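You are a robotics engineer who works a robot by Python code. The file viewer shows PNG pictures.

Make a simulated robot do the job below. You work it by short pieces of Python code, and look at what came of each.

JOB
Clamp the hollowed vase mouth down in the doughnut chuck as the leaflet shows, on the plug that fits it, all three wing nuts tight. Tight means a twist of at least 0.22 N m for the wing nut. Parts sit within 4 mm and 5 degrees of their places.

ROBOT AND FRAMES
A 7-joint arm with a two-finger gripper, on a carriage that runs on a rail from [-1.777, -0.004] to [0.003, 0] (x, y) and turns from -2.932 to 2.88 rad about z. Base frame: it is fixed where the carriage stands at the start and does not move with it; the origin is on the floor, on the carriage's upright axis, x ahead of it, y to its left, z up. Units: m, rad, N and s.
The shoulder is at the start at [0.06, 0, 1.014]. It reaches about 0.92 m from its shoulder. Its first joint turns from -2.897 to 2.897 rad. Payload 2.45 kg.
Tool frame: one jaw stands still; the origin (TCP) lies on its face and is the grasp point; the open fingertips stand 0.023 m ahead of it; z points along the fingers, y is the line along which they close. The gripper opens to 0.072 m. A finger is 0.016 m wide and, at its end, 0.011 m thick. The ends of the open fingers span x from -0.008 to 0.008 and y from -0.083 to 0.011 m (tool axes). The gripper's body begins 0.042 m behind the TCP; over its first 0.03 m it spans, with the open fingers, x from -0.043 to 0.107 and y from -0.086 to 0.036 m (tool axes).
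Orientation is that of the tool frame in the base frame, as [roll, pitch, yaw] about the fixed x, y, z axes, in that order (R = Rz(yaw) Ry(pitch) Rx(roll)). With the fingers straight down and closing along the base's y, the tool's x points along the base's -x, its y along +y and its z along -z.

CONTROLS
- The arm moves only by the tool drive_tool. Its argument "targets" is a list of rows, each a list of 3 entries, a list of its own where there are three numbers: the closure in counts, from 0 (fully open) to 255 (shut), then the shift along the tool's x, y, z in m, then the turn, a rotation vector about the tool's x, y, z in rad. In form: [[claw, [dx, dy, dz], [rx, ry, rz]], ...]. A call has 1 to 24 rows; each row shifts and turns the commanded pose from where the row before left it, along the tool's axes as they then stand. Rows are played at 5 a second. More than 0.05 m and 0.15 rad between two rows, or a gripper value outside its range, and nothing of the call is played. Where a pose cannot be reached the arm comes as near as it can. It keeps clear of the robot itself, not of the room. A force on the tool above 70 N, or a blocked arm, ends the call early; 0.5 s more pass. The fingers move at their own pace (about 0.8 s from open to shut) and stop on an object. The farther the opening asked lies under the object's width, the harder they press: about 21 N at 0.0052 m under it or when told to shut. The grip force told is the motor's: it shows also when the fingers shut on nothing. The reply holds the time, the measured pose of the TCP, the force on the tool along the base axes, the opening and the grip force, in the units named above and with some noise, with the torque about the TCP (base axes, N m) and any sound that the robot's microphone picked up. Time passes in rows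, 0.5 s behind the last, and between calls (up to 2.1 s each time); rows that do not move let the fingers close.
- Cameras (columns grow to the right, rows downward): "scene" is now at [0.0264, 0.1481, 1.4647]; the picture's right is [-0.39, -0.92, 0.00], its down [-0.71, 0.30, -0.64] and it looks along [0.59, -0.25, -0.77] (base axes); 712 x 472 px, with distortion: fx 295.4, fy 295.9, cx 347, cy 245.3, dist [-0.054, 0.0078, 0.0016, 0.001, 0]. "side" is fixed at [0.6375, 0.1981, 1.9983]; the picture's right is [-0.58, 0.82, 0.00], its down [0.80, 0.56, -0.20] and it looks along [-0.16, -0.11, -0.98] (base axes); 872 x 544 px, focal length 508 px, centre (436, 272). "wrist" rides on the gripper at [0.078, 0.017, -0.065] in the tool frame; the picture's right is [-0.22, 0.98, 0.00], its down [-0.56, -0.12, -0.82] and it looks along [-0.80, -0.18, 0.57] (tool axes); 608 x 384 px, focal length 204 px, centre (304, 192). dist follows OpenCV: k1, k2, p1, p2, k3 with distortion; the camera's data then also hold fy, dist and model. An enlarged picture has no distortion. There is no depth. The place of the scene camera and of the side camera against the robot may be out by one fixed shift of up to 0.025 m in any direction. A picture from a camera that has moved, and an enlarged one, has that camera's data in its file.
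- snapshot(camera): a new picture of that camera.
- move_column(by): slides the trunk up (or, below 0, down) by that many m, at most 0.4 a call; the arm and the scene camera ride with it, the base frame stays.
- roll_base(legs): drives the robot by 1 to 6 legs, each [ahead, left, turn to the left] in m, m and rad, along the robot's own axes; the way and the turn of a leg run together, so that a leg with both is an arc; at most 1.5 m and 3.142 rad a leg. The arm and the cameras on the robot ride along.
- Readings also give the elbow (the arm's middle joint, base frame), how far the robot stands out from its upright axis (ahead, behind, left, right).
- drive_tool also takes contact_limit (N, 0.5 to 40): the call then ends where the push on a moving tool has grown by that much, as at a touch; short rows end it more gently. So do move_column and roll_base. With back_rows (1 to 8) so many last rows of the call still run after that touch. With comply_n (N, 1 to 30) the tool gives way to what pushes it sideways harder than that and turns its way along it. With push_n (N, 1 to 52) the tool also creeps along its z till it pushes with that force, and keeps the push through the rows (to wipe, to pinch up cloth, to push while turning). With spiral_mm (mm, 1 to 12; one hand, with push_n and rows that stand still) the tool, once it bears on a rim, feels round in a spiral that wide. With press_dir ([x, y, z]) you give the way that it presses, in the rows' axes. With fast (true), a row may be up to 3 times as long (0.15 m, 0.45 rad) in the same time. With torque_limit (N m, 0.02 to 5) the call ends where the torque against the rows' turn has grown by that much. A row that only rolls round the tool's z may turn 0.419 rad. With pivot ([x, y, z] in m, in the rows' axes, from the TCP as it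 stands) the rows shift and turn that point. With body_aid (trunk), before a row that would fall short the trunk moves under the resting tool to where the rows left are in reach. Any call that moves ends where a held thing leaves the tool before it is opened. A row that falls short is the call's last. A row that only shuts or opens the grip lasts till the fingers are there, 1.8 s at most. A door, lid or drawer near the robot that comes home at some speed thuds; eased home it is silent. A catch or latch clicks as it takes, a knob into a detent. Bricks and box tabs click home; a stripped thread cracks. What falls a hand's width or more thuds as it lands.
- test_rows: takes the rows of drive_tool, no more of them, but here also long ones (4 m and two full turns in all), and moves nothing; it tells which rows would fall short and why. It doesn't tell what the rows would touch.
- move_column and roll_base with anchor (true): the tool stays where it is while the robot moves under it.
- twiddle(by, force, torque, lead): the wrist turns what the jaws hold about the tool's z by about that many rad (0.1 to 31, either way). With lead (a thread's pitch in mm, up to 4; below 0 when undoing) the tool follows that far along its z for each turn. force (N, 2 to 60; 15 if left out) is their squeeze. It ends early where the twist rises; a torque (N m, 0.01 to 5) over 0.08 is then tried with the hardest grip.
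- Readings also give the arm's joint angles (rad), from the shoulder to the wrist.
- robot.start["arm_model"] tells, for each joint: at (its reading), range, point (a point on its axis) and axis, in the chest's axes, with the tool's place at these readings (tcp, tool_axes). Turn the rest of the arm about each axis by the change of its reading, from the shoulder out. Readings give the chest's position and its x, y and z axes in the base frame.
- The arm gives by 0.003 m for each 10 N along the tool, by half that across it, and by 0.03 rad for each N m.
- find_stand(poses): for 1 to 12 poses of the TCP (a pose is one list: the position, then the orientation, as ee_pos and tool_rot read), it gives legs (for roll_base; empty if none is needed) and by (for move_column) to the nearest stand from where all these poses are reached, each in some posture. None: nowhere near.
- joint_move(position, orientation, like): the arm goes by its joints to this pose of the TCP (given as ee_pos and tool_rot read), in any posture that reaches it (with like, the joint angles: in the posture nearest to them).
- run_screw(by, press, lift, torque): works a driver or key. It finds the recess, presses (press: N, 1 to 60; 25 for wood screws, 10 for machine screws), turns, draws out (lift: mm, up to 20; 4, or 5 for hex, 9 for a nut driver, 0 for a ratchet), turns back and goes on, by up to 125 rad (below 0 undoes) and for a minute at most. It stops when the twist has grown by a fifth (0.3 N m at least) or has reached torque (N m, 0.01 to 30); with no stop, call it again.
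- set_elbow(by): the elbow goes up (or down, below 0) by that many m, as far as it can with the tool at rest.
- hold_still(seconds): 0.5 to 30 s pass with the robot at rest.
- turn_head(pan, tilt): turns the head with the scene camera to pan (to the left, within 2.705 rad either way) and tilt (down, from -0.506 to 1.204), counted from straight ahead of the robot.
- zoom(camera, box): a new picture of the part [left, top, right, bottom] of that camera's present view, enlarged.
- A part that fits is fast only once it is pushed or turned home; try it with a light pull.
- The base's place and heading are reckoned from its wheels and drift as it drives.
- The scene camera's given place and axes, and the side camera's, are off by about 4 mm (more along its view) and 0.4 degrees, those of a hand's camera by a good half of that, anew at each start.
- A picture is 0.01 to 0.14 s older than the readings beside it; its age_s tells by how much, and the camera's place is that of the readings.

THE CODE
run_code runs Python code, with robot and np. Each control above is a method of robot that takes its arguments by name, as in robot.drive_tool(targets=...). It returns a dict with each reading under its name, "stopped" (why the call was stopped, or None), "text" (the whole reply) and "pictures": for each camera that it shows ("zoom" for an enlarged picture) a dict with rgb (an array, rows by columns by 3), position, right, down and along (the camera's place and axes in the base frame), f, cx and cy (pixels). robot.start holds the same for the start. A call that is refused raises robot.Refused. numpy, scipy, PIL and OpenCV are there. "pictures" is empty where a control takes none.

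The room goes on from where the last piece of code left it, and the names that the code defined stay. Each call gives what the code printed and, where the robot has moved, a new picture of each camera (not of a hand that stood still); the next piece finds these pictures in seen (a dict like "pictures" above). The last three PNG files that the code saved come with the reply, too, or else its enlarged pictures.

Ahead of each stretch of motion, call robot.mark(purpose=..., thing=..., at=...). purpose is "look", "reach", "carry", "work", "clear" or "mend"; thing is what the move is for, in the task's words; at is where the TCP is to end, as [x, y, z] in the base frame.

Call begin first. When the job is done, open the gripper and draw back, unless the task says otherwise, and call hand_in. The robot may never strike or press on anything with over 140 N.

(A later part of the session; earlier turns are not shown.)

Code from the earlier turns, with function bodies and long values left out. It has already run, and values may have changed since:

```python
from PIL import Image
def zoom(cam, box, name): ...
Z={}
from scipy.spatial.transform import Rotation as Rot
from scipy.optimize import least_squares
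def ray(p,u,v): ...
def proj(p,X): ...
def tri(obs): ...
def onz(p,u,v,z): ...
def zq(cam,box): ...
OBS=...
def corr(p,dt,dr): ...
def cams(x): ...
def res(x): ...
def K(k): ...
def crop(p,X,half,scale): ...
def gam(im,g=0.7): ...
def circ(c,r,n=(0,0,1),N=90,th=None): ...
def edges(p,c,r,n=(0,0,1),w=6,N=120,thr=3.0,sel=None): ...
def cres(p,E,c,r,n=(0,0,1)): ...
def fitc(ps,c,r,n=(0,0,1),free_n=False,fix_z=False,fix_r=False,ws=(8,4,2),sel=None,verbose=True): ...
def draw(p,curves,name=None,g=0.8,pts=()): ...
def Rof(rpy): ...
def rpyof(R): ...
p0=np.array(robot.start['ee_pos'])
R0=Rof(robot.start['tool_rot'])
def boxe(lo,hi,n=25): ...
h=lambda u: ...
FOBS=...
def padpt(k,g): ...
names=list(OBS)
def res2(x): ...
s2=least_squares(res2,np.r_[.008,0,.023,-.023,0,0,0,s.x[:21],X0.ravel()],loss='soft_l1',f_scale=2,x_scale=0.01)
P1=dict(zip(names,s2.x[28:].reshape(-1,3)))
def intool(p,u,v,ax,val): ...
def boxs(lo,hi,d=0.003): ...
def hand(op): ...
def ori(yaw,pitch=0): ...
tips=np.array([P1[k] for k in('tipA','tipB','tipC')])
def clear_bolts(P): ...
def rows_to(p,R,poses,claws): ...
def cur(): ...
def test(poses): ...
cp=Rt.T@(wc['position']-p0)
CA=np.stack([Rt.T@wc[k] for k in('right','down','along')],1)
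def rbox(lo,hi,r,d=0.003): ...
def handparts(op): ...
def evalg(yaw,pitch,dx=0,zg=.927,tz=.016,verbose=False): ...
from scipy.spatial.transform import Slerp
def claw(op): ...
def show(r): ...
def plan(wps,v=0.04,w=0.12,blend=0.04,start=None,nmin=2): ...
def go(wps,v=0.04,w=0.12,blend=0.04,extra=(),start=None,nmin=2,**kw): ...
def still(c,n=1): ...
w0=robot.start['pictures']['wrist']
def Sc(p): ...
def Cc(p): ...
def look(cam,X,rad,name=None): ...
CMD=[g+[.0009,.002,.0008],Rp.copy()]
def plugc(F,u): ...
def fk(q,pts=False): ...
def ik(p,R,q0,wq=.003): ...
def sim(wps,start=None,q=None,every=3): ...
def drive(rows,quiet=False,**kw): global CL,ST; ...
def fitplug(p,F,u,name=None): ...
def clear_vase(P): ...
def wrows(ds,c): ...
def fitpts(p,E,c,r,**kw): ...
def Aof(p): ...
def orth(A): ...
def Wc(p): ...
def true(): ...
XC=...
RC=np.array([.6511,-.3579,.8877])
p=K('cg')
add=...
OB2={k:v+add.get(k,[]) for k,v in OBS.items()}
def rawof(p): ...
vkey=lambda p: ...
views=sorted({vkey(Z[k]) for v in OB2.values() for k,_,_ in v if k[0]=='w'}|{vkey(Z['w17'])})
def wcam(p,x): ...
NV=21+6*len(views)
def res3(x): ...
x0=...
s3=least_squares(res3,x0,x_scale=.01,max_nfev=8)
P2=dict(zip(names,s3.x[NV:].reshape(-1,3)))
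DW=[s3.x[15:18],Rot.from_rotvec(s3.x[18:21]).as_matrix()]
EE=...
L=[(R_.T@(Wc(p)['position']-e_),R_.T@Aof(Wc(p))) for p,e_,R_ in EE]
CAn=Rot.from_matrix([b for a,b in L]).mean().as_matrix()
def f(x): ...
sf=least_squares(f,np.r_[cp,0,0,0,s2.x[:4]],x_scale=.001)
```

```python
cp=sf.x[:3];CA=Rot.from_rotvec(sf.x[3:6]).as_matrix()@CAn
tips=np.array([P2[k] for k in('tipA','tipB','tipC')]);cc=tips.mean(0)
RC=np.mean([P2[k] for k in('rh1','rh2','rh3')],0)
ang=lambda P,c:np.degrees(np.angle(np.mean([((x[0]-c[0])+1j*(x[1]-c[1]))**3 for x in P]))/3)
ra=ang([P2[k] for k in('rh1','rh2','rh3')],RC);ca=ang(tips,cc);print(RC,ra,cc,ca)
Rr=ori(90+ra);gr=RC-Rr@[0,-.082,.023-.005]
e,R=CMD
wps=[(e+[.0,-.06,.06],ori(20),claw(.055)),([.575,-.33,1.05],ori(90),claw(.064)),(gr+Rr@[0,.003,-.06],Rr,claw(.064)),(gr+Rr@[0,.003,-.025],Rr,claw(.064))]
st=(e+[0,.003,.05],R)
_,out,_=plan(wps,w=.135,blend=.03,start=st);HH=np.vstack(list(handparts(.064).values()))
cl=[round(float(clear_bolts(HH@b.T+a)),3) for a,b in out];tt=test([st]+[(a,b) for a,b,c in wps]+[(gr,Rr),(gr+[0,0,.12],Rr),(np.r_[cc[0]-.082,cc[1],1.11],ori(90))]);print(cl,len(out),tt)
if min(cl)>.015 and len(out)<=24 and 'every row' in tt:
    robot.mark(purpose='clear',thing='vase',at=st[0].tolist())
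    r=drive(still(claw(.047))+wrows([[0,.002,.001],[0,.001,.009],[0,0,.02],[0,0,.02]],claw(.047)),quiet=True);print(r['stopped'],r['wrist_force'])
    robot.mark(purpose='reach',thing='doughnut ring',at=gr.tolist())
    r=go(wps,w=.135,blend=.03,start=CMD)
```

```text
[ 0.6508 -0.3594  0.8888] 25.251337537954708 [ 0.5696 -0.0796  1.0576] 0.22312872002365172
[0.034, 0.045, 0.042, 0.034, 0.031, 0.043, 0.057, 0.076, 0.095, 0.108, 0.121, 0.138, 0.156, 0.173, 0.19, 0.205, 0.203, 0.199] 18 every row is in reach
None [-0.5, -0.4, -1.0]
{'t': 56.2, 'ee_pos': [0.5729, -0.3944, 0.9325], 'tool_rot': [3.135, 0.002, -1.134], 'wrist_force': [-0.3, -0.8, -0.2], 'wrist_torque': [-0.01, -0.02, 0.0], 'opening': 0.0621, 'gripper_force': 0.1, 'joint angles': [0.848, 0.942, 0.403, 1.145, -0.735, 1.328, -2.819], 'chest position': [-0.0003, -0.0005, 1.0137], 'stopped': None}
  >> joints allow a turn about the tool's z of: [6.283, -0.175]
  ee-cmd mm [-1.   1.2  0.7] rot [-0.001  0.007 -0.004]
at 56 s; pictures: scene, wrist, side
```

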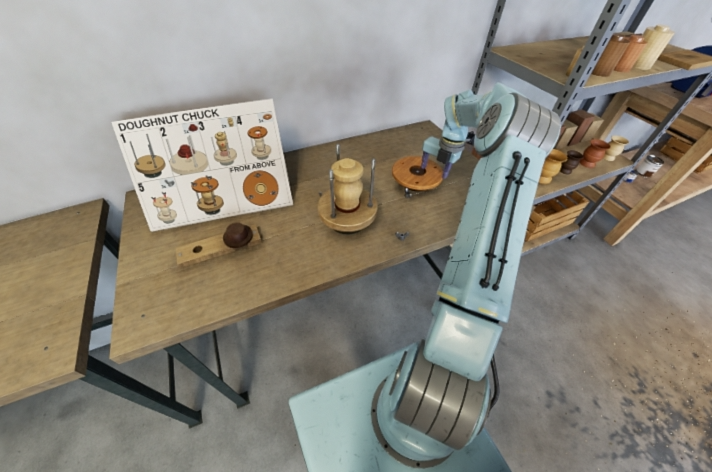

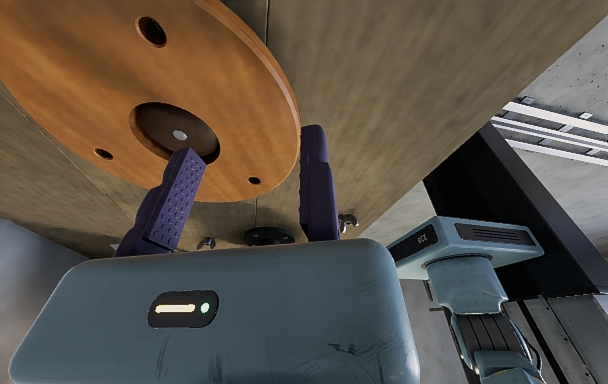

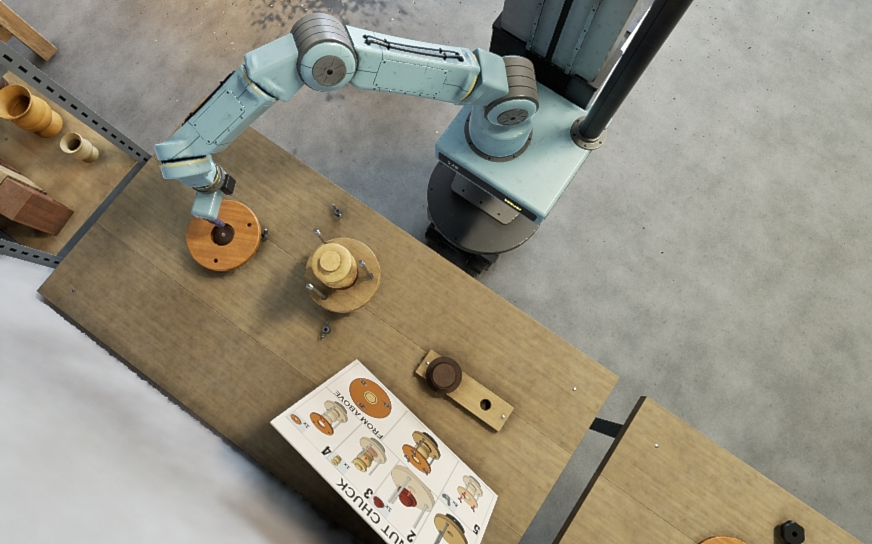

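```python
def ringc(c,R): 
    n=R[:,2];out=[(c,.080,n),(c,.027,n)]
    for a in(0,120,240): out.append((c+R@[.062*np.cos(np.radians(a)),.062*np.sin(np.radians(a)),0],RH,n))
    return out
RH=.0055
def fitrigid(model,ps,c,R,ws=(6,4,2,2),mask=None,thr=3.):
    x=np.r_[c,0,0,0];Rx=lambda y:Rot.from_rotvec(y[3:]).as_matrix()@R
    for w_ in ws:
        Es=[[edges(p,cc_,r_,n,w_,N=int(np.clip(r_*3000,40,200)),thr=thr) for cc_,r_,n in model(x[:3],Rx(x))] for p in ps]
        def f(y):
            M=model(y[:3],Rx(y));return np.concatenate([cres(p,E,*m) for p,EE_ in zip(ps,Es) for E,m in zip(EE_,M)])
        s=least_squares(f,x,loss='cauchy',f_scale=.6,x_scale=[.001]*3+[.02]*3);x=s.x
    print('fit',x[:3],'rpy deg',np.degrees(rpyof(Rx(x))).round(2),[[len(E) for E in e_] for e_ in Es],'med',np.median(abs(s.fun)).round(2))
    return x[:3],Rx(x)
def drawm(p,M,name,g=.8,**kw): return draw(p,[circ(c,r_,n,N=int(np.clip(r_*1000,14,60))) for c,r_,n in M],name,g=g,**kw)
Rz=lambda a:Rot.from_euler('z',a,degrees=True).as_matrix()
Z['w22']=Wc(zq('wrist',[0,0,340,215]))
rc_,rR=fitrigid(ringc,[Z['w22']],RC,Rz(ra))
Z['w23']=look('wrist',RC,.035)
bs=fitc([Z['w23'],K('cg'),K('sg')],rc_-[0,0,.006],.0235,ws=(5,3,2))
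drawm(Z['w22'],ringc(rc_,rR),'a.png');drawm(Z['w23'],ringc(rc_,rR)+[(bs[:3],bs[3],[0,0,1])],'b.png',g=.6)
Z['s22']=look('side',cc,.08);Z['c22']=look('scene',cc-[0,0,.06],.1,'c.png')
vv=fitc([Z['s22'],Z['c22']],np.r_[cc[:2],1.029],.0385,ws=(6,3,2),free_n=True)
print(true())
```

```text
fit [ 0.6501 -0.3605  0.8883] rpy deg [ 0.16 -0.29 25.04] [[135, 71, 27, 29, 30]] med 0.25
circle [ 0.6511 -0.3599  0.8813  0.0237 -0.     -0.    ] n [20, 58, 77] med 0.43
circle [ 0.5696 -0.0789  1.0287  0.0385 -0.0063  0.0015] n [114, 103] med 0.37
(array([ 0.5723, -0.3965,  0.9316]), array([[ 0.4228, -0.9062, -0.0051],
       [-0.9062, -0.4229,  0.0027],
       [-0.0046,  0.0034, -1.    ]]))
at 56 s; pictures: a.png, b.png, c.png
```

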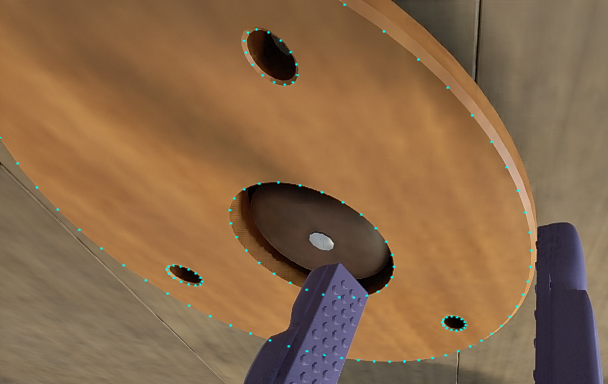

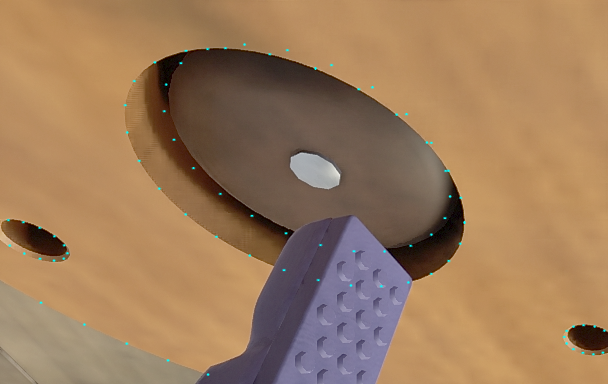

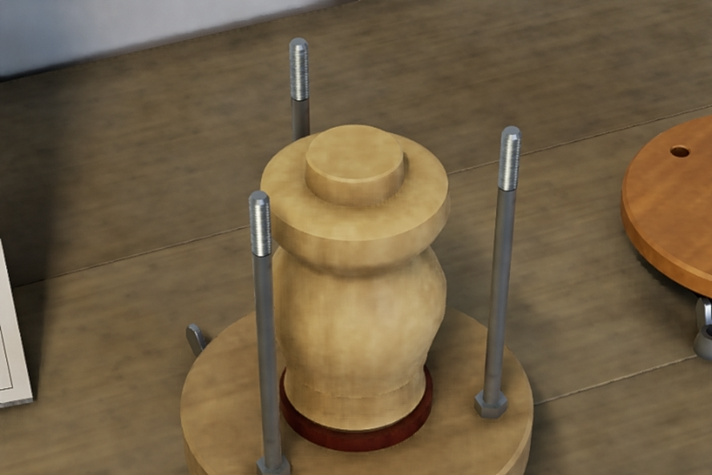

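```python
Rr=ori(90+25.1);gr=np.array([.6503,-.3602,.8884])-Rr@[0,-.082,.023-.005]
ex=[[int(claw(.066)),[0,0,.0012],[0,0,0]]]*5
r=go([(gr+Rr@[0,.0025,-.004],Rr,claw(.066))],v=.008,start=true(),extra=ex+still(claw(.066),1),contact_limit=3)
e,R=true();print(Rr.T@(e-gr),Rot.from_matrix(Rr.T@R).as_rotvec())
Z['w24']=Wc(zq('wrist',[0,20,340,235]))
rc_,rR=fitrigid(ringc,[Z['w24']],rc_,rR);print(R.T@(rc_-e))
drawm(Z['w24'],ringc(rc_,rR),'a.png');look('scene',gr-[0,0,.02]-Rr[:,1]*.03,.06,'b.png');
```

```text
{'t': 58.8, 'ee_pos': [0.5748, -0.395, 0.907], 'tool_rot': [3.141, -0.003, -1.129], 'wrist_force': [0.6, -0.1, 1.0], 'wrist_torque': [0.03, -0.02, 0.01], 'opening': 0.0658, 'gripper_force': 0.1, 'joint angles': [0.85, 0.972, 0.403, 1.168, -0.728, 1.26, -2.787], 'chest position': [-0.0002, -0.0005, 1.0137], 'stopped': "stopped in row 10: the force on the tool changed by as much as was asked; the commanded pose now lies on the row's line, as far along as the tool got"}
  >> joints allow a turn about the tool's z of: [6.283, -0.349]
  >> stopped in row 10: the force on the tool changed by as much as was asked; the commanded pose now lies on the row's line, as far along as the tool got
  ee-cmd mm [-0.7  0.2  2.3] rot [-0.     0.004 -0.   ]
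[ 0.0005  0.0029 -0.0004] [ 0.0015  0.0008 -0.0056]
fit [ 0.6502 -0.3608  0.8886] rpy deg [ 0.16 -0.15 25.45] [[120, 73, 30, 31, 21]] med 0.24
[ 0.0005 -0.0845  0.0183]
at 59 s; pictures: scene, wrist, side, a.png, b.png
```

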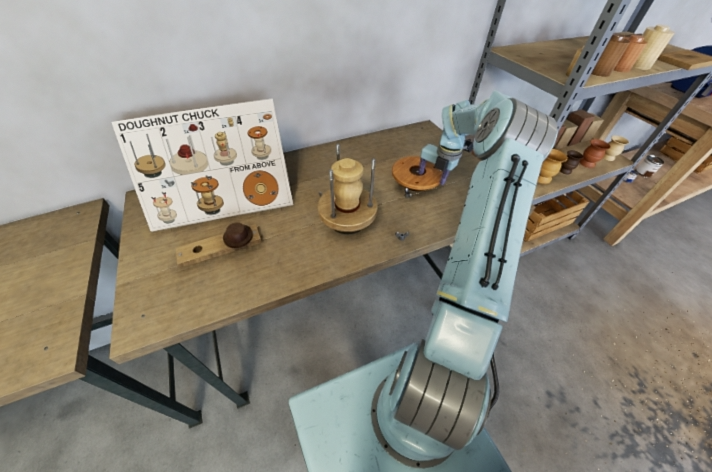

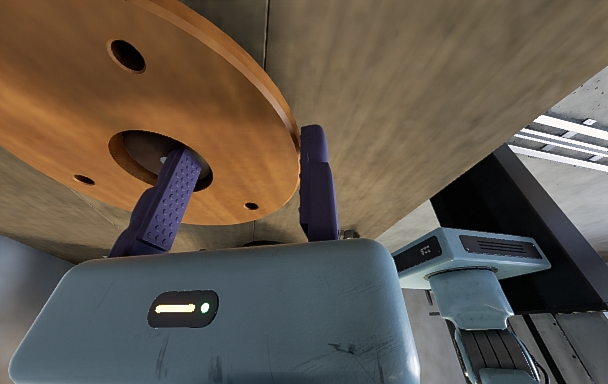

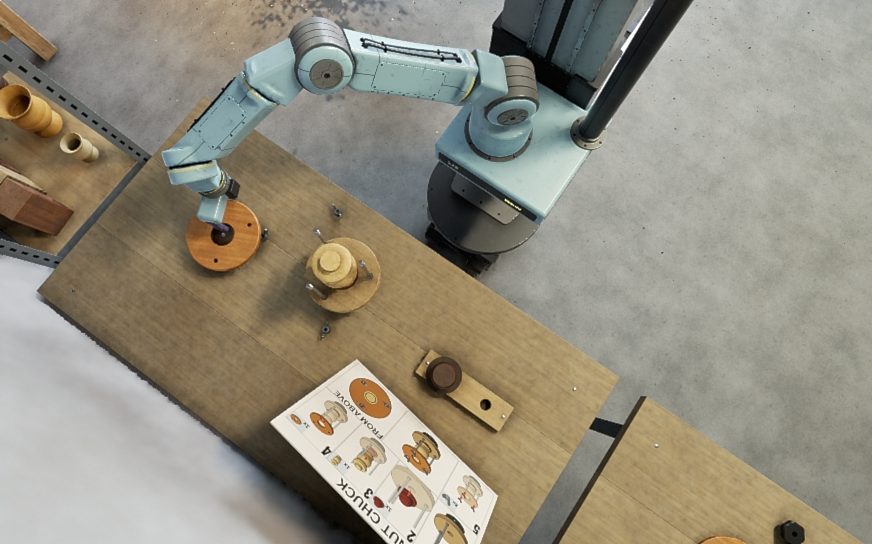

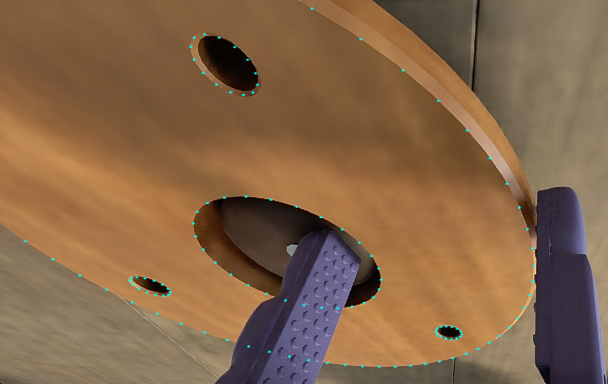

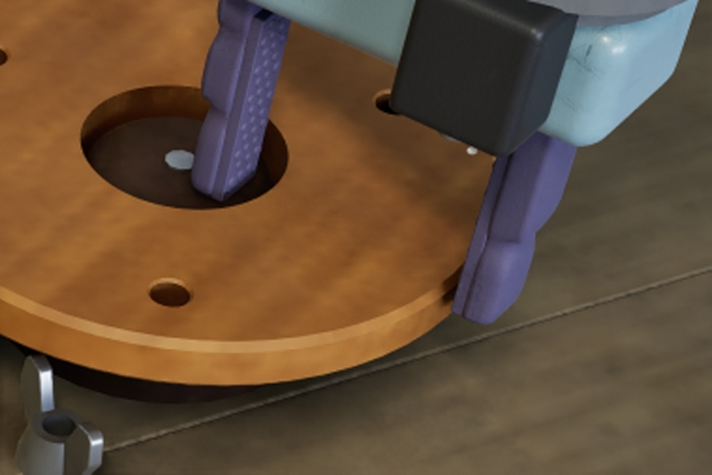

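```python
c=int(claw(.062))
r=drive([[c,[0,-.0012,-.0002],[.013,0,0]],[int(claw(.058)),[0,-.0011,0],[.013,0,0]]]+still(claw(.053))+still(255,2),pivot=[0,-.06,.023])
def ringhand(name='a.png',ws=(8,4,2,2)):
    global ring_t,ring_R
    p=Wc(zq('wrist',[0,20,340,235]));e,R=p['tcp'],p['R']
    c,Q=fitrigid(ringc,[p],e+R@ring_t,R@ring_R,ws=ws);ring_t=R.T@(c-e);ring_R=R.T@Q
    print('in hand',ring_t,'normal',ring_R[:,2]);drawm(p,ringc(c,Q),name);return c,Q
e,R=true();ring_t=R.T@(rc_-e);ring_R=R.T@rR
ringhand()
if abs(r['opening']-.055)<.003 and r['gripper_force']>15:
    robot.mark(purpose='carry',thing='doughnut ring',at=[float(cc[0]-.082),float(cc[1]),1.066])
    r=go([(CMD[0]+[0,0,.022],CMD[1],255)],v=.007,start=CMD)
    ringhand('b.png')
```

```text
{'t': 60.5, 'ee_pos': [0.5767, -0.3937, 0.9065], 'tool_rot': [-3.115, -0.003, -1.129], 'wrist_force': [0.2, 0.3, 0.3], 'mean force': [0.73, 0.48, 0.67], 'wrist_torque': [0.05, -0.09, -0.01], 'opening': 0.0547, 'gripper_force': 20.1, 'joint angles': [0.862, 0.97, 0.419, 1.182, -0.712, 1.23, -2.782], 'chest position': [-0.0002, -0.0005, 1.0137], 'stopped': None}
  >> joints allow a turn about the tool's z of: [6.283, -0.349]
  ee-cmd mm [0.3 0.6 0.9] rot [ 0.001 -0.001  0.   ]
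fit [ 0.649  -0.3591  0.8885] rpy deg [ 0.05  0.03 26.15] [[111, 69, 31, 29, 22]] med 0.25
in hand [-0.     -0.082   0.0195] normal [ 0.0044 -0.0256 -0.9997]
{'t': 62.0, 'ee_pos': [0.5769, -0.3934, 0.927], 'tool_rot': [-3.12, -0.003, -1.129], 'wrist_force': [-0.5, 0.6, -2.4], 'wrist_torque': [-0.07, 0.15, -0.02], 'opening': 0.0547, 'gripper_force': 19.9, 'joint angles': [0.859, 0.946, 0.417, 1.161, -0.717, 1.285, -2.808], 'chest position': [-0.0001, -0.0006, 1.0137], 'stopped': None}
  >> joints allow a turn about the tool's z of: [6.283, -0.349]
  ee-cmd mm [ 0.5  0.9 -0.6] rot [-0.002  0.003 -0.   ]
fit [ 0.6495 -0.3608  0.9083] rpy deg [ 0.07  0.21 26.21] [[111, 67, 31, 29, 21]] med 0.25
in hand [ 0.     -0.082   0.0195] normal [ 0.0042 -0.0256 -0.9997]
at 62 s; pictures: scene, wrist, side, a.png, b.png
```

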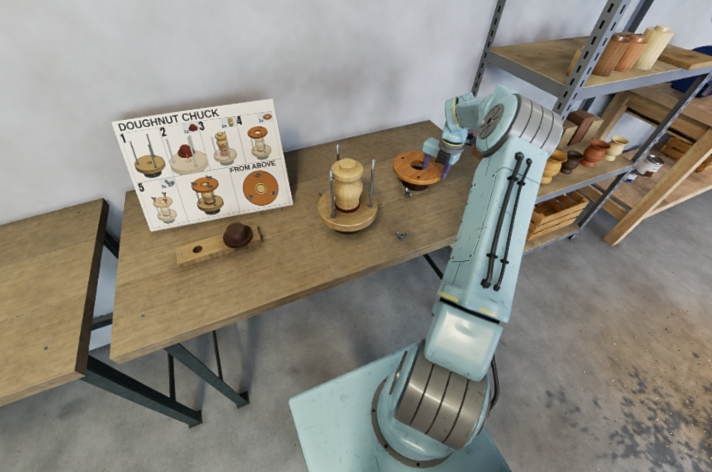

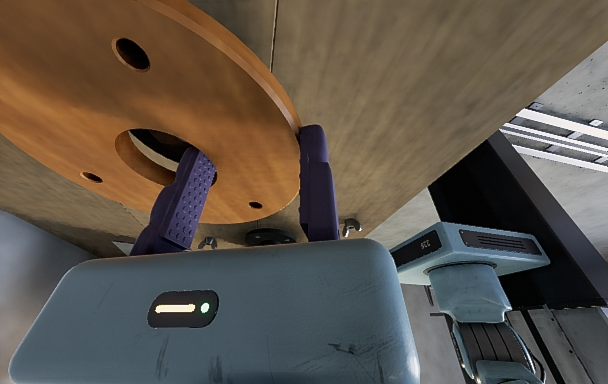

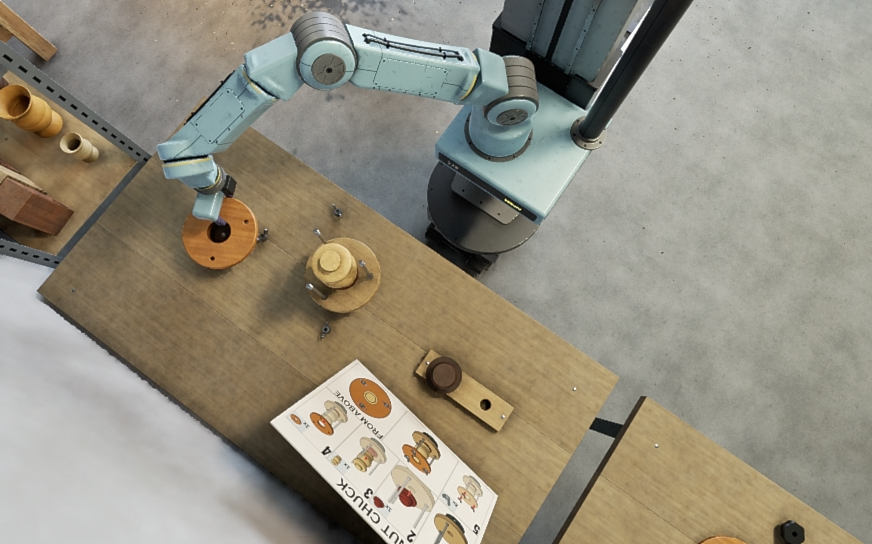

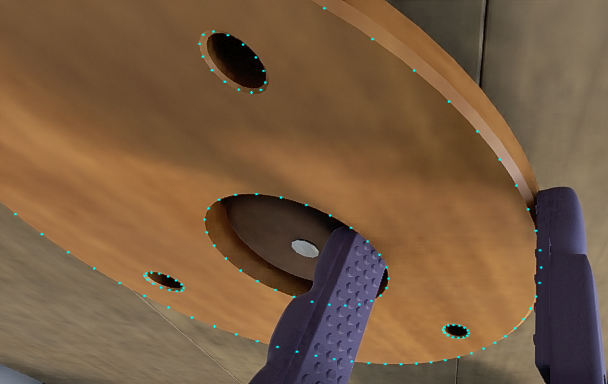

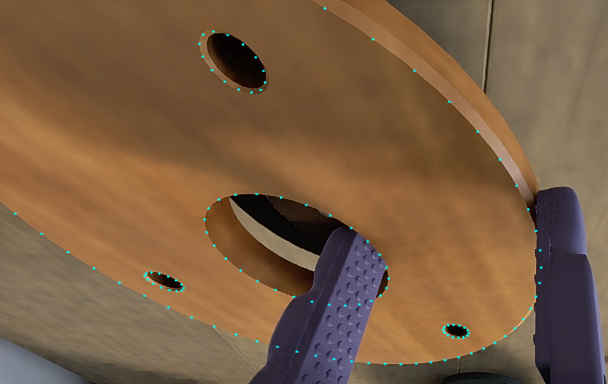

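```python
Rg=orth(Rz(ca)@ring_R.T);tg=lambda z:np.r_[cc[:2],z]-Rg@ring_t
e,R=CMD
Rm=Slerp([0,1],Rot.from_matrix([R,Rg]))(.5).as_matrix()
wps=[([.545,-.33,1.10],Rm,255),(tg(1.10)+[.025,-.15,0],Rg,255),(tg(1.097),Rg,255),(tg(1.078),Rg,255)]
_,out,_=plan(wps,v=.026,blend=.02,start=CMD)
RP=np.vstack([circ([0,0,z],r_,N=120) for z in(0,-.012) for r_ in(.082,.072,.05,.04,.027)])@ring_R.T+ring_t
cl=[round(float(clear_bolts(RP@b.T+a)),3) for a,b in out];tt=test([(a,b) for a,b,c in wps]);print(cl,len(out),tt)
if min(cl)>.007 and len(out)<=24 and 'every row' in tt:
    r=go(wps,v=.026,blend=.02,start=CMD)
    c,Q=ringhand()
    Z['s25']=look('side',c,.09);Z['c25']=look('scene',c,.09)
    drawm(Z['s25'],ringc(c,Q),'b.png',pts=tips);drawm(Z['c25'],ringc(c,Q),'c.png',pts=tips)
```

```text
[0.163, 0.157, 0.15, 0.142, 0.135, 0.128, 0.121, 0.112, 0.097, 0.078, 0.06, 0.045, 0.033, 0.03, 0.029, 0.029, 0.028, 0.027, 0.02, 0.01] 20 every row is in reach
{'t': 66.4, 'ee_pos': [0.4871, -0.0775, 1.0949], 'tool_rot': [-3.12, -0.002, -1.582], 'wrist_force': [-0.1, -0.9, -2.0], 'wrist_torque': [-0.01, 0.12, 0.01], 'opening': 0.0547, 'gripper_force': 20.4, 'joint angles': [0.572, 0.248, 0.475, 1.848, -0.471, 1.239, -1.951], 'chest position': [-0.0002, -0.0004, 1.0137], 'stopped': None}
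  >> joints allow a turn about the tool's z of: [5.236, -1.571]
  ee-cmd mm [-0.1  1.1 -0.5] rot [ 0.002  0.004 -0.   ]
fit [ 0.5683 -0.0797  1.0775] rpy deg [ 0.15  0.22 -0.05] [[115, 67, 24, 25, 23]] med 0.24
in hand [-0.0001 -0.082   0.0197] normal [ 0.0042 -0.0244 -0.9997]
at 66 s; pictures: scene, wrist, side, a.png, b.png, c.png
```

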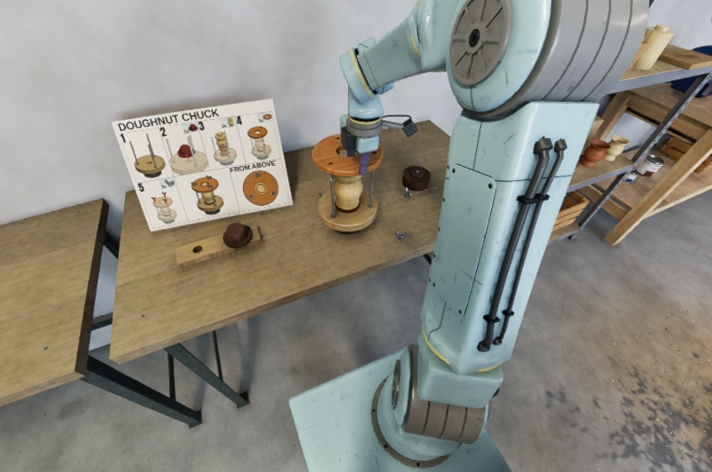

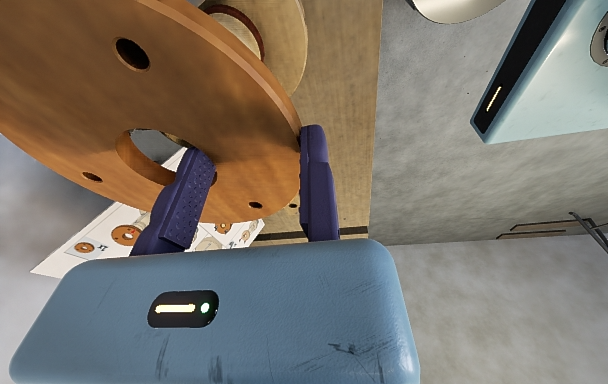

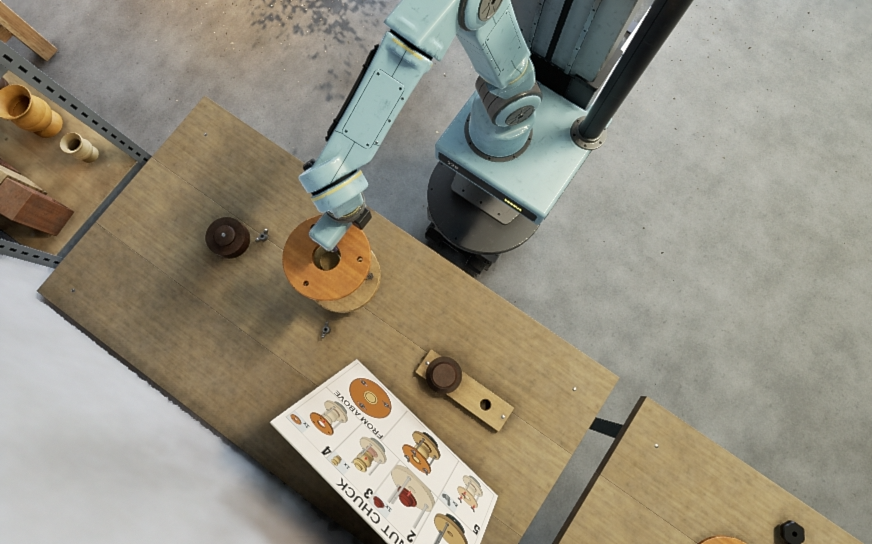

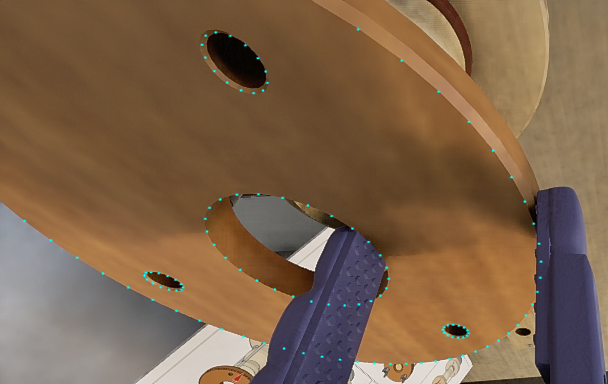

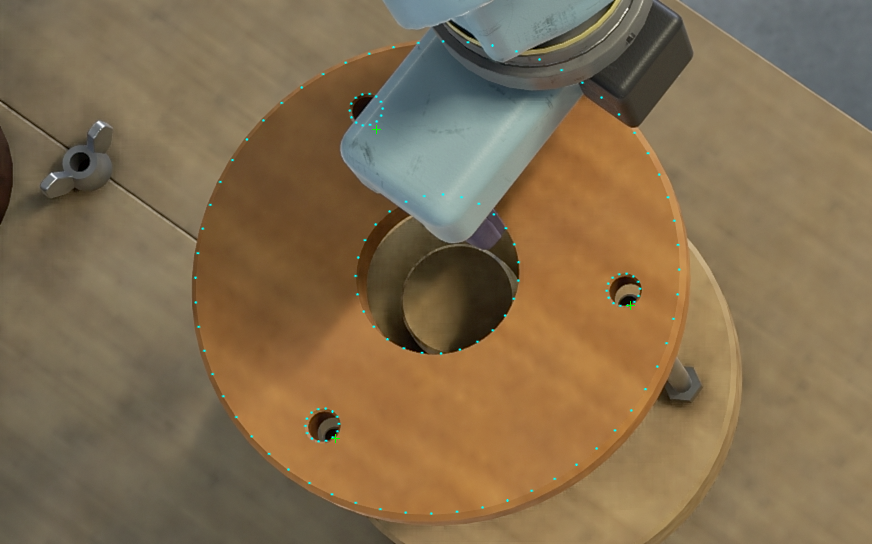

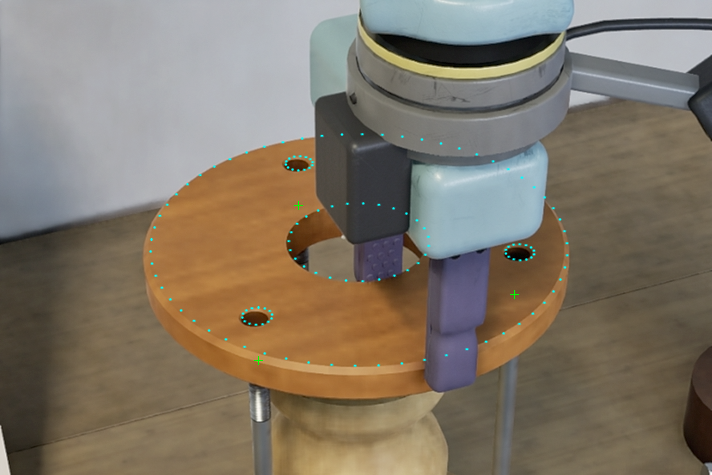

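```python
c2,Q2=fitrigid(ringc,[Z['s25'],Z['c25']],c,Q,ws=(4,3,2))
TS=[]
for ob in([('s3',296,45),('c3',395,103),('c20',515,109)],[('s20',593,243),('c20',261,175),('s3',493,182)],[('s20',270,388),('s3',264,286),('c22',298,42),('c3',230,34)]):
    o=[]
    for k,u_,v_ in ob:
        q=dict(Z[k]);ref=Z['s25'] if k[0]=='s' else Z['c25']
        for kk in('position','right','down','along'): q[kk]=ref[kk]
        if k in('c3',): q=K(k)
        o.append((q,u_,v_))
    X,er=tri(o);TS.append(X);print(X,np.round(er,4))
TS=np.array(TS);print(TS.mean(0),ang(TS,TS.mean(0)))
```

```text
fit [ 0.5685 -0.0793  1.0772] rpy deg [-0.3   0.15  0.57] [[144, 64, 23, 26, 21], [113, 56, 20, 17, 10]] med 0.36
[ 0.5389 -0.1334  1.0575] [0.0003 0.0001 0.0003]
[ 0.5384 -0.0262  1.0572] [0.0001 0.0002 0.0002]
[ 0.6315 -0.0795  1.0579] [0.0003 0.0002 0.0003 0.0002]
[ 0.5696 -0.0797  1.0575] 0.23876267924835703
at 66 s; pictures: none, as the robot has not moved
```

```python
def ringnow():
    e,R=true();c=e+R@ring_t;Q=R@ring_R
    c2,Q2=fitrigid(ringc,[look('side',c,.09),look('scene',c,.09)],c,Q,ws=(4,3,2))
    print('wrist',c,np.degrees(rpyof(Q)).round(2));return (c+2*c2)/3,Q2
r=drive(wrows([[.0008,-.0002,-.003],[.0004,0,-.003]],255),quiet=True)
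c,Q=ringnow();d=np.r_[cc[:2]-c[:2],0];print(d)
if np.linalg.norm(d)<.0015:
    r=drive(wrows([d*.8+[0,0,-.001]]+[[0,0,-.0015]]*4+[[0,0,-.003]]*4+[[0,0,-.0015]]*3,255)+still(255,1),contact_limit=3)
    c,Q=ringhand();c,Q=ringnow()
    look('side',c,.09,'b.png');look('scene',c,.09,'c.png')
```

```text
fit [ 0.5695 -0.0805  1.072 ] rpy deg [-0.27 -0.07  0.53] [[148, 64, 24, 29, 20], [133, 51, 20, 19, 19]] med 0.38
wrist [ 0.5702 -0.081   1.0704] [-0.06 -0.02 -0.05]
[-0.0001  0.001   0.    ]
{'t': 69.9, 'ee_pos': [0.4877, -0.0763, 1.0663], 'tool_rot': [-3.118, -0.006, -1.582], 'wrist_force': [0.5, -0.8, -2.3], 'wrist_torque': [-0.02, 0.14, 0.05], 'opening': 0.0547, 'gripper_force': 19.6, 'joint angles': [0.559, 0.279, 0.466, 1.904, -0.463, 1.133, -1.892], 'chest position': [-0.0001, -0.0005, 1.0137], 'stopped': None}
  >> joints allow a turn about the tool's z of: [5.236, -1.571]
  ee-cmd mm [-0.7  1.7  0.4] rot [-0.002  0.002 -0.   ]
fit [ 0.5688 -0.0799  1.048 ] rpy deg [-0.02  0.03 -0.1 ] [[103, 69, 34, 32, 29]] med 0.26
in hand [-0.0002 -0.082   0.0196] normal [ 0.0035 -0.0242 -0.9997]
fit [ 0.5693 -0.0787  1.0486] rpy deg [-0.38 -0.14  0.11] [[145, 65, 28, 26, 18], [135, 55, 23, 21, 15]] med 0.39
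wrist [ 0.5688 -0.0799  1.048 ] [-0.02  0.03 -0.1 ]
at 70 s; pictures: scene, wrist, side, a.png, b.png, c.png
```

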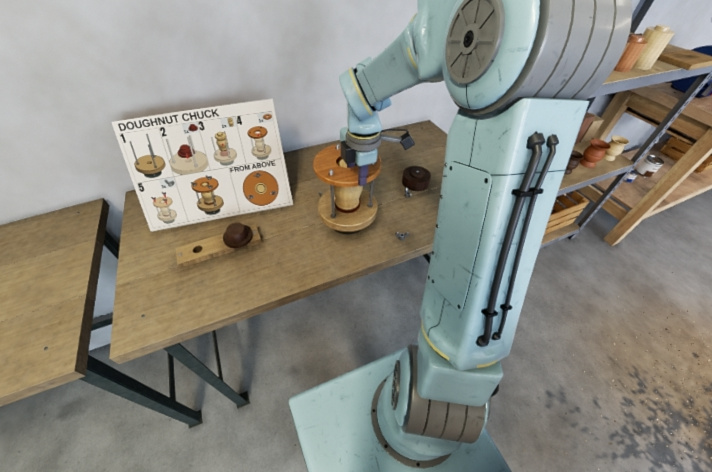

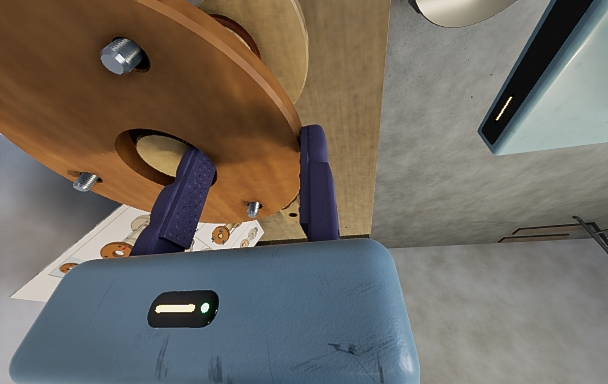

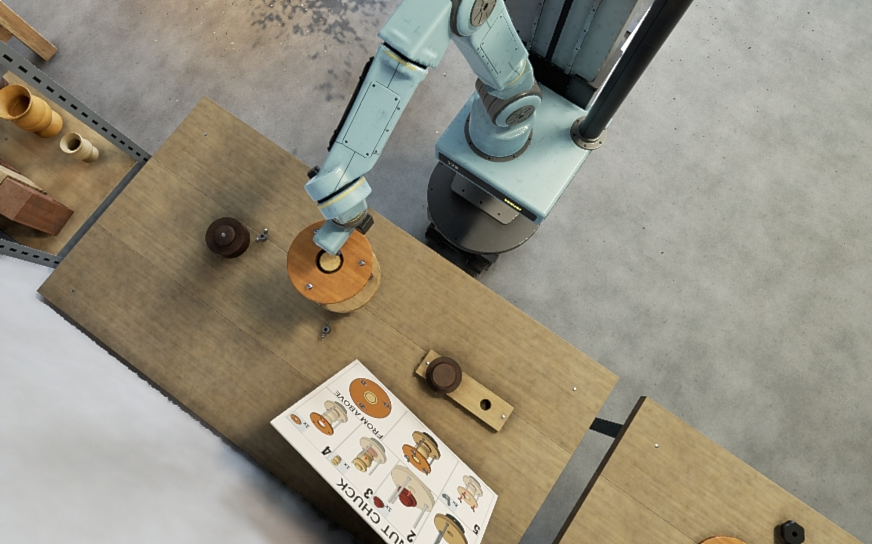

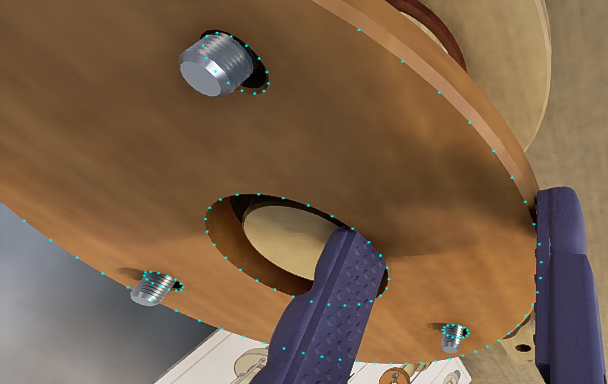

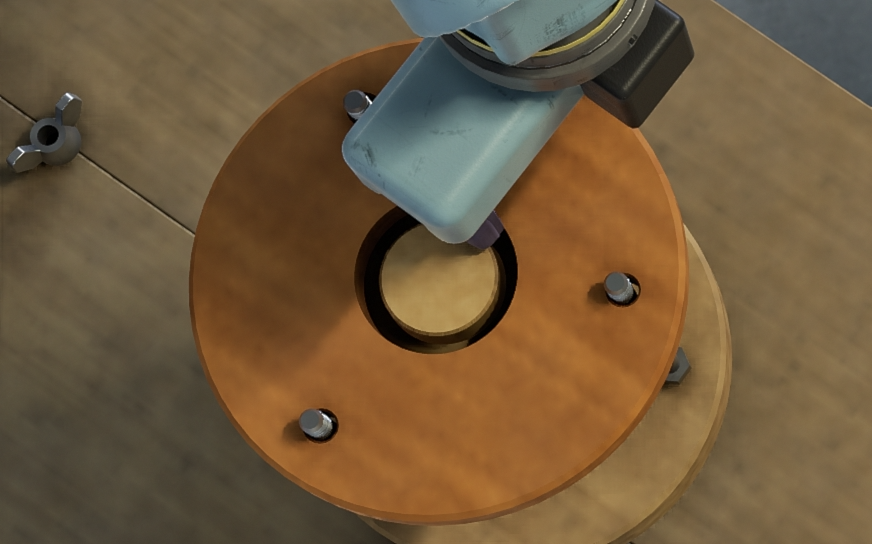

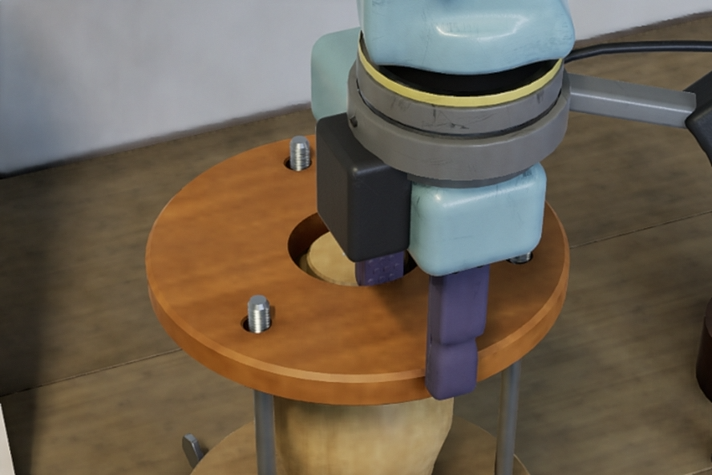

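```python
r=drive(wrows([[.0003,-.0005,-.0007]],255),quiet=True)
robot.mark(purpose='clear',thing='doughnut ring',at=(CMD[0]+[-.002,0,.0]).tolist())
r=drive(wrows([[-.0005,0,0]],claw(.058))+wrows([[-.0015,0,0]],claw(.061))+still(claw(.061)))
c,Q=fitrigid(ringc,[look('side',c,.09),look('scene',c,.09,'a.png')],np.r_[cc[:2],1.041],Rz(ca),ws=(8,4,3,2))
ims=[]
for k in('n1','n2','n3'):
    Z['s'+k]=look('side',P2[k],.03);Z['c'+k]=look('scene',P2[k],.03)
Image.fromarray(np.vstack([gam(Z['s'+k]['rgb'],.7) for k in('n1','n2','n3')])).save('b.png')
Image.fromarray(np.vstack([gam(Z['c'+k]['rgb'],.7) for k in('n1','n2','n3')])).save('c.png')
```

```text
{'t': 71.1, 'ee_pos': [0.4862, -0.0772, 1.0657], 'tool_rot': [-3.117, -0.005, -1.583], 'wrist_force': [-0.5, -0.6, 0.5], 'wrist_torque': [-0.02, -0.03, -0.02], 'opening': 0.0602, 'gripper_force': 0.0, 'joint angles': [0.562, 0.276, 0.466, 1.909, -0.459, 1.129, -1.894], 'chest position': [-0.0003, -0.0005, 1.0137], 'stopped': None}
  >> joints allow a turn about the tool's z of: [5.236, -1.571]
  ee-cmd mm [-0.5  1.3  0.5] rot [-0.001  0.001 -0.001]
fit [ 0.5702 -0.0803  1.0417] rpy deg [-0.78 -0.01 -0.02] [[153, 69, 21, 25, 12], [76, 8, 13, 15, 16]] med 0.46
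at 71 s; pictures: scene, wrist, side, a.png, b.png, c.png
```

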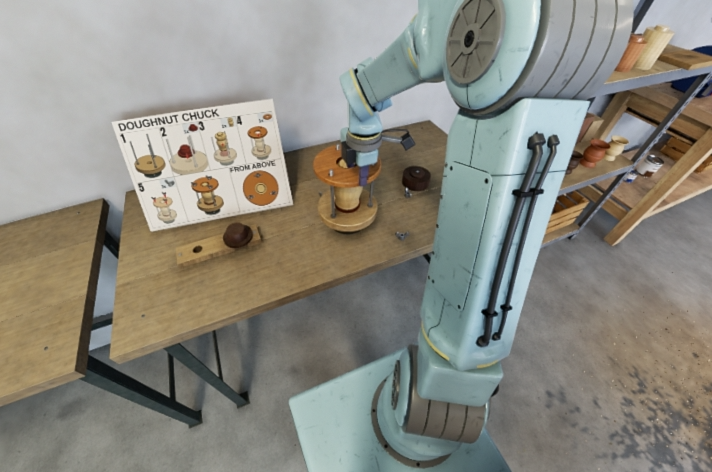

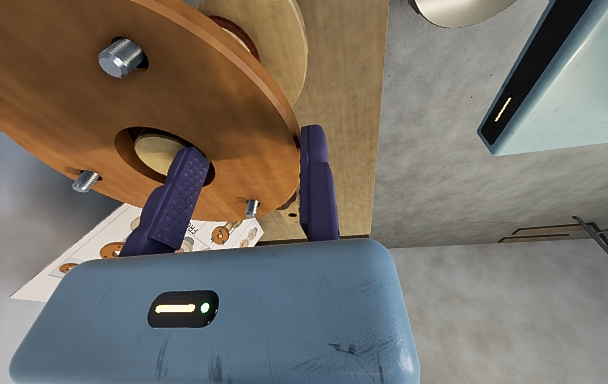

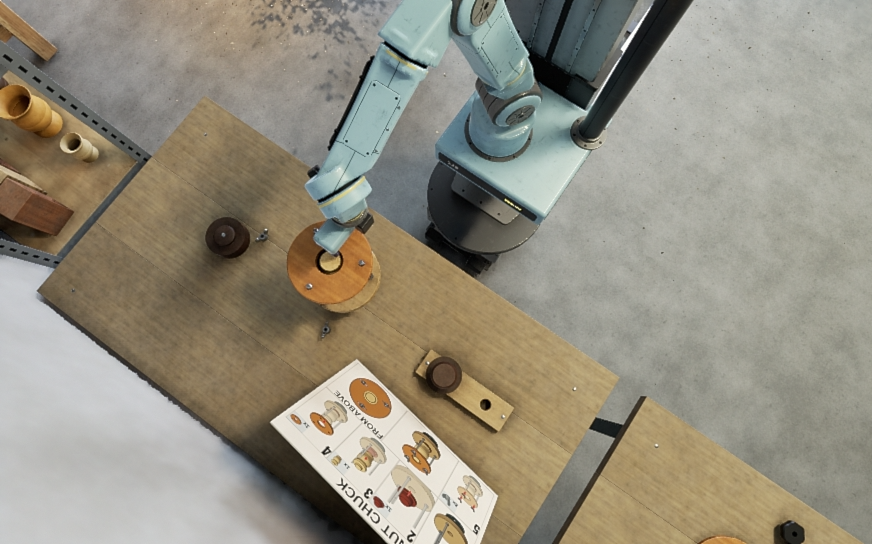

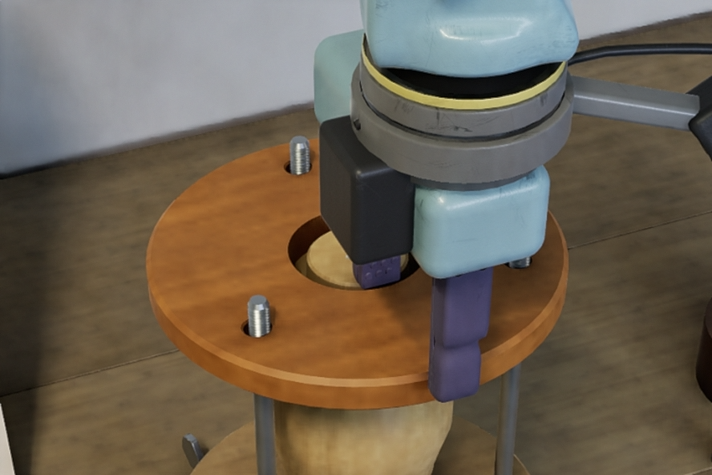

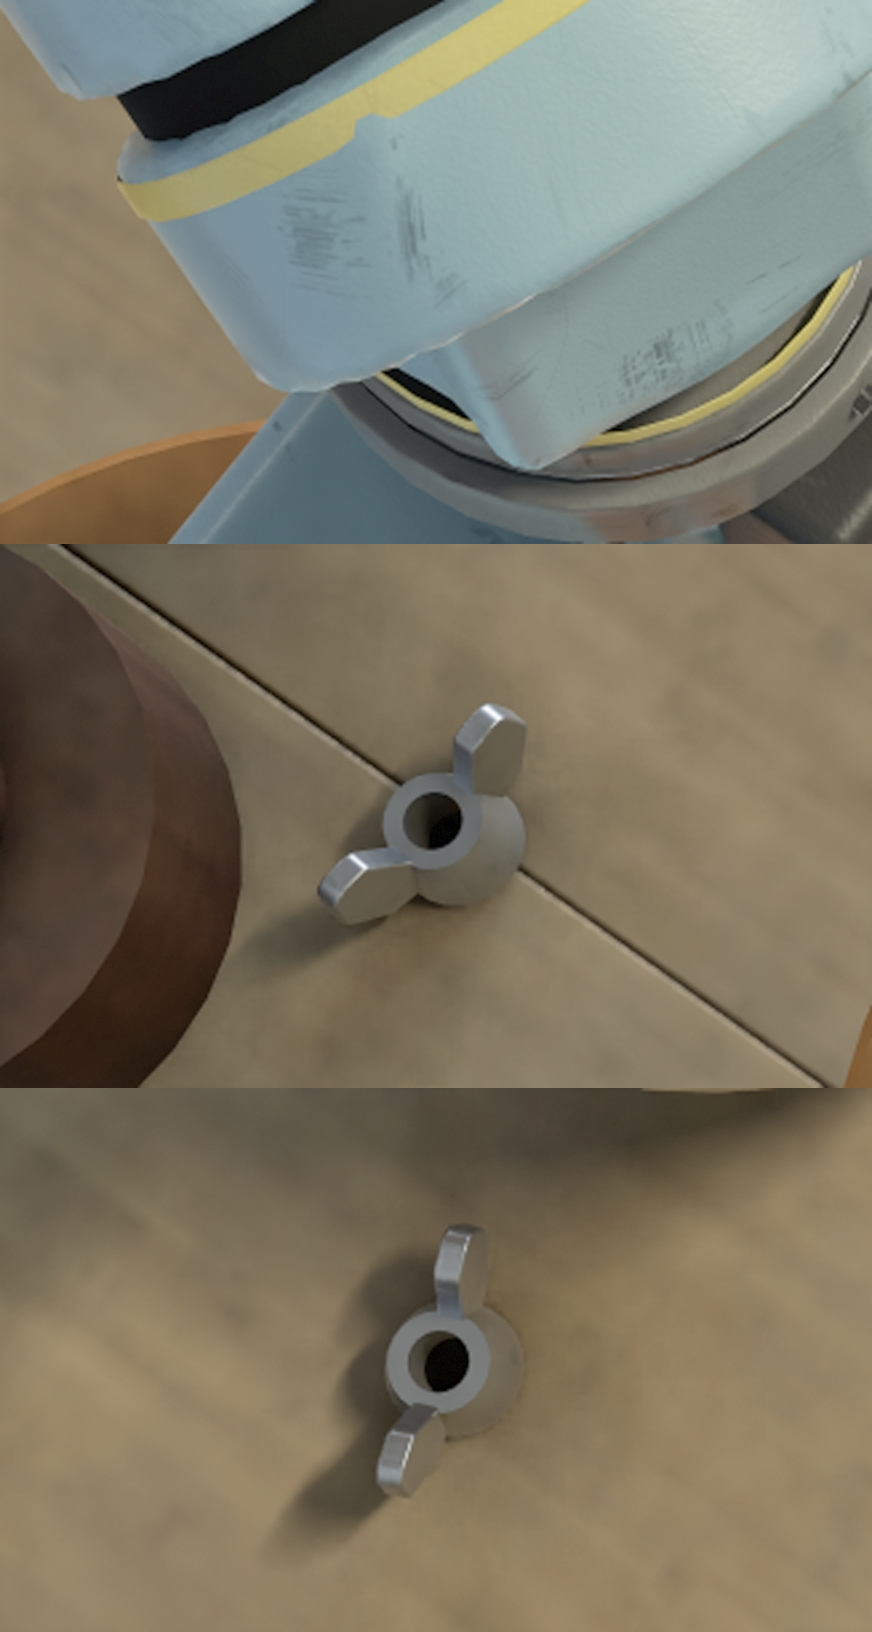

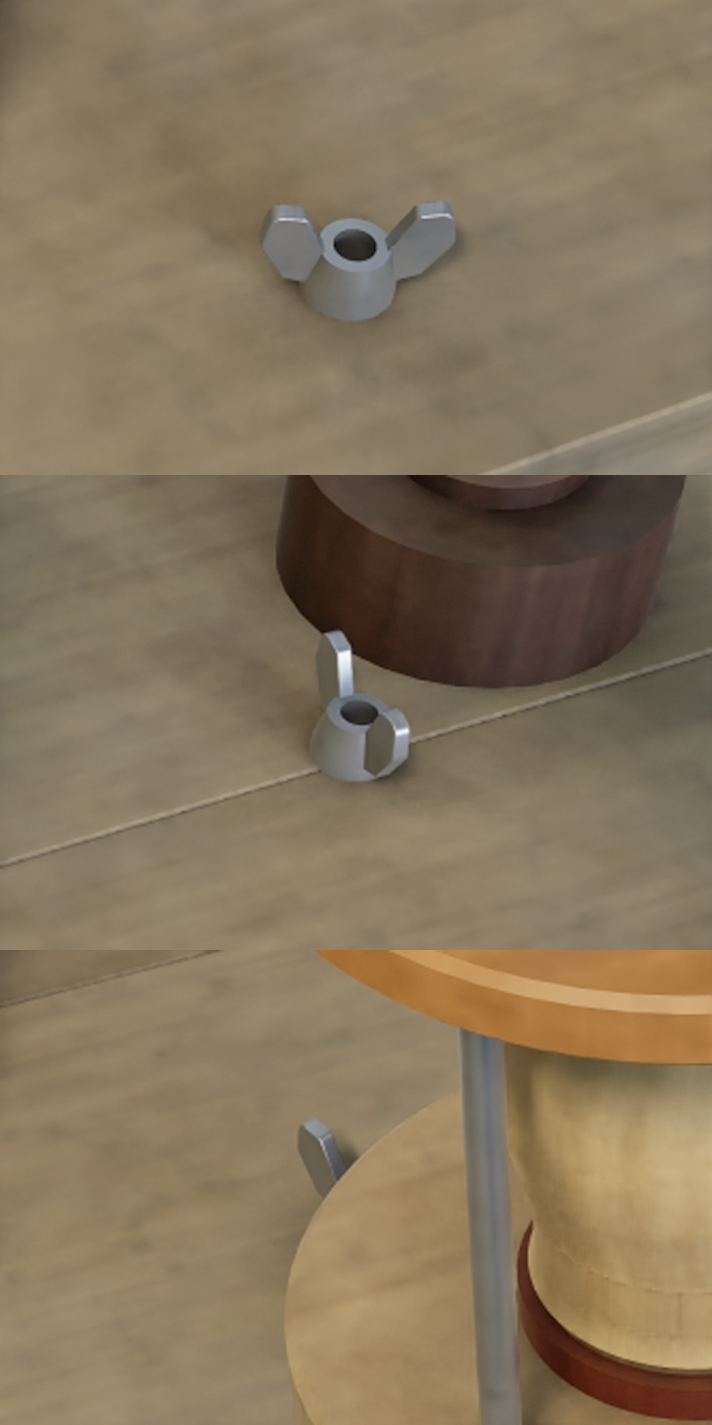

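```python
Z['w26']=Wc(zq('wrist',[0,20,340,235]))
c,Q=fitrigid(ringc,[Z['w26']],np.r_[cc[:2],1.0455],Rz(ca),ws=(8,4,3,2))
Z['s26']=look('side',c,.09);Z['c26']=look('scene',c,.09)
c2,Q2=fitrigid(ringc,[Z['s26'],Z['c26']],np.r_[cc[:2],1.0455],Rz(ca),ws=(5,4,3,2))
Z['w27']=look('wrist',c,.035);Z['c27']=look('scene',c+[-.03,.03,0],.045)
ft=np.array([.5696,-.0789,1.0426]);n=[0,0,1]
drawm(Z['w27'],[(c,.027,n),(ft,.019,n)],'a.png',g=.55)
drawm(Z['c27'],[(c2,.027,n),(ft,.019,n),(c2-[0,0,.014],.082,n)],'b.png',g=.7)
drawm(Z['c25'],[(np.array([0.5685,-0.0793,1.0772-z]),r_,n) for z,r_ in((0,.027),(.016,.027),(.014,.082))],'c.png')
```

```text
fit [ 0.5703 -0.0782  1.0458] rpy deg [-0.03 -0.15 -0.29] [[117, 73, 36, 36, 28]] med 0.26
fit [ 0.5703 -0.079   1.0458] rpy deg [-0.24 -0.24  0.04] [[152, 69, 24, 26, 14], [143, 49, 32, 29, 16]] med 0.38
at 71 s; pictures: a.png, b.png, c.png
```

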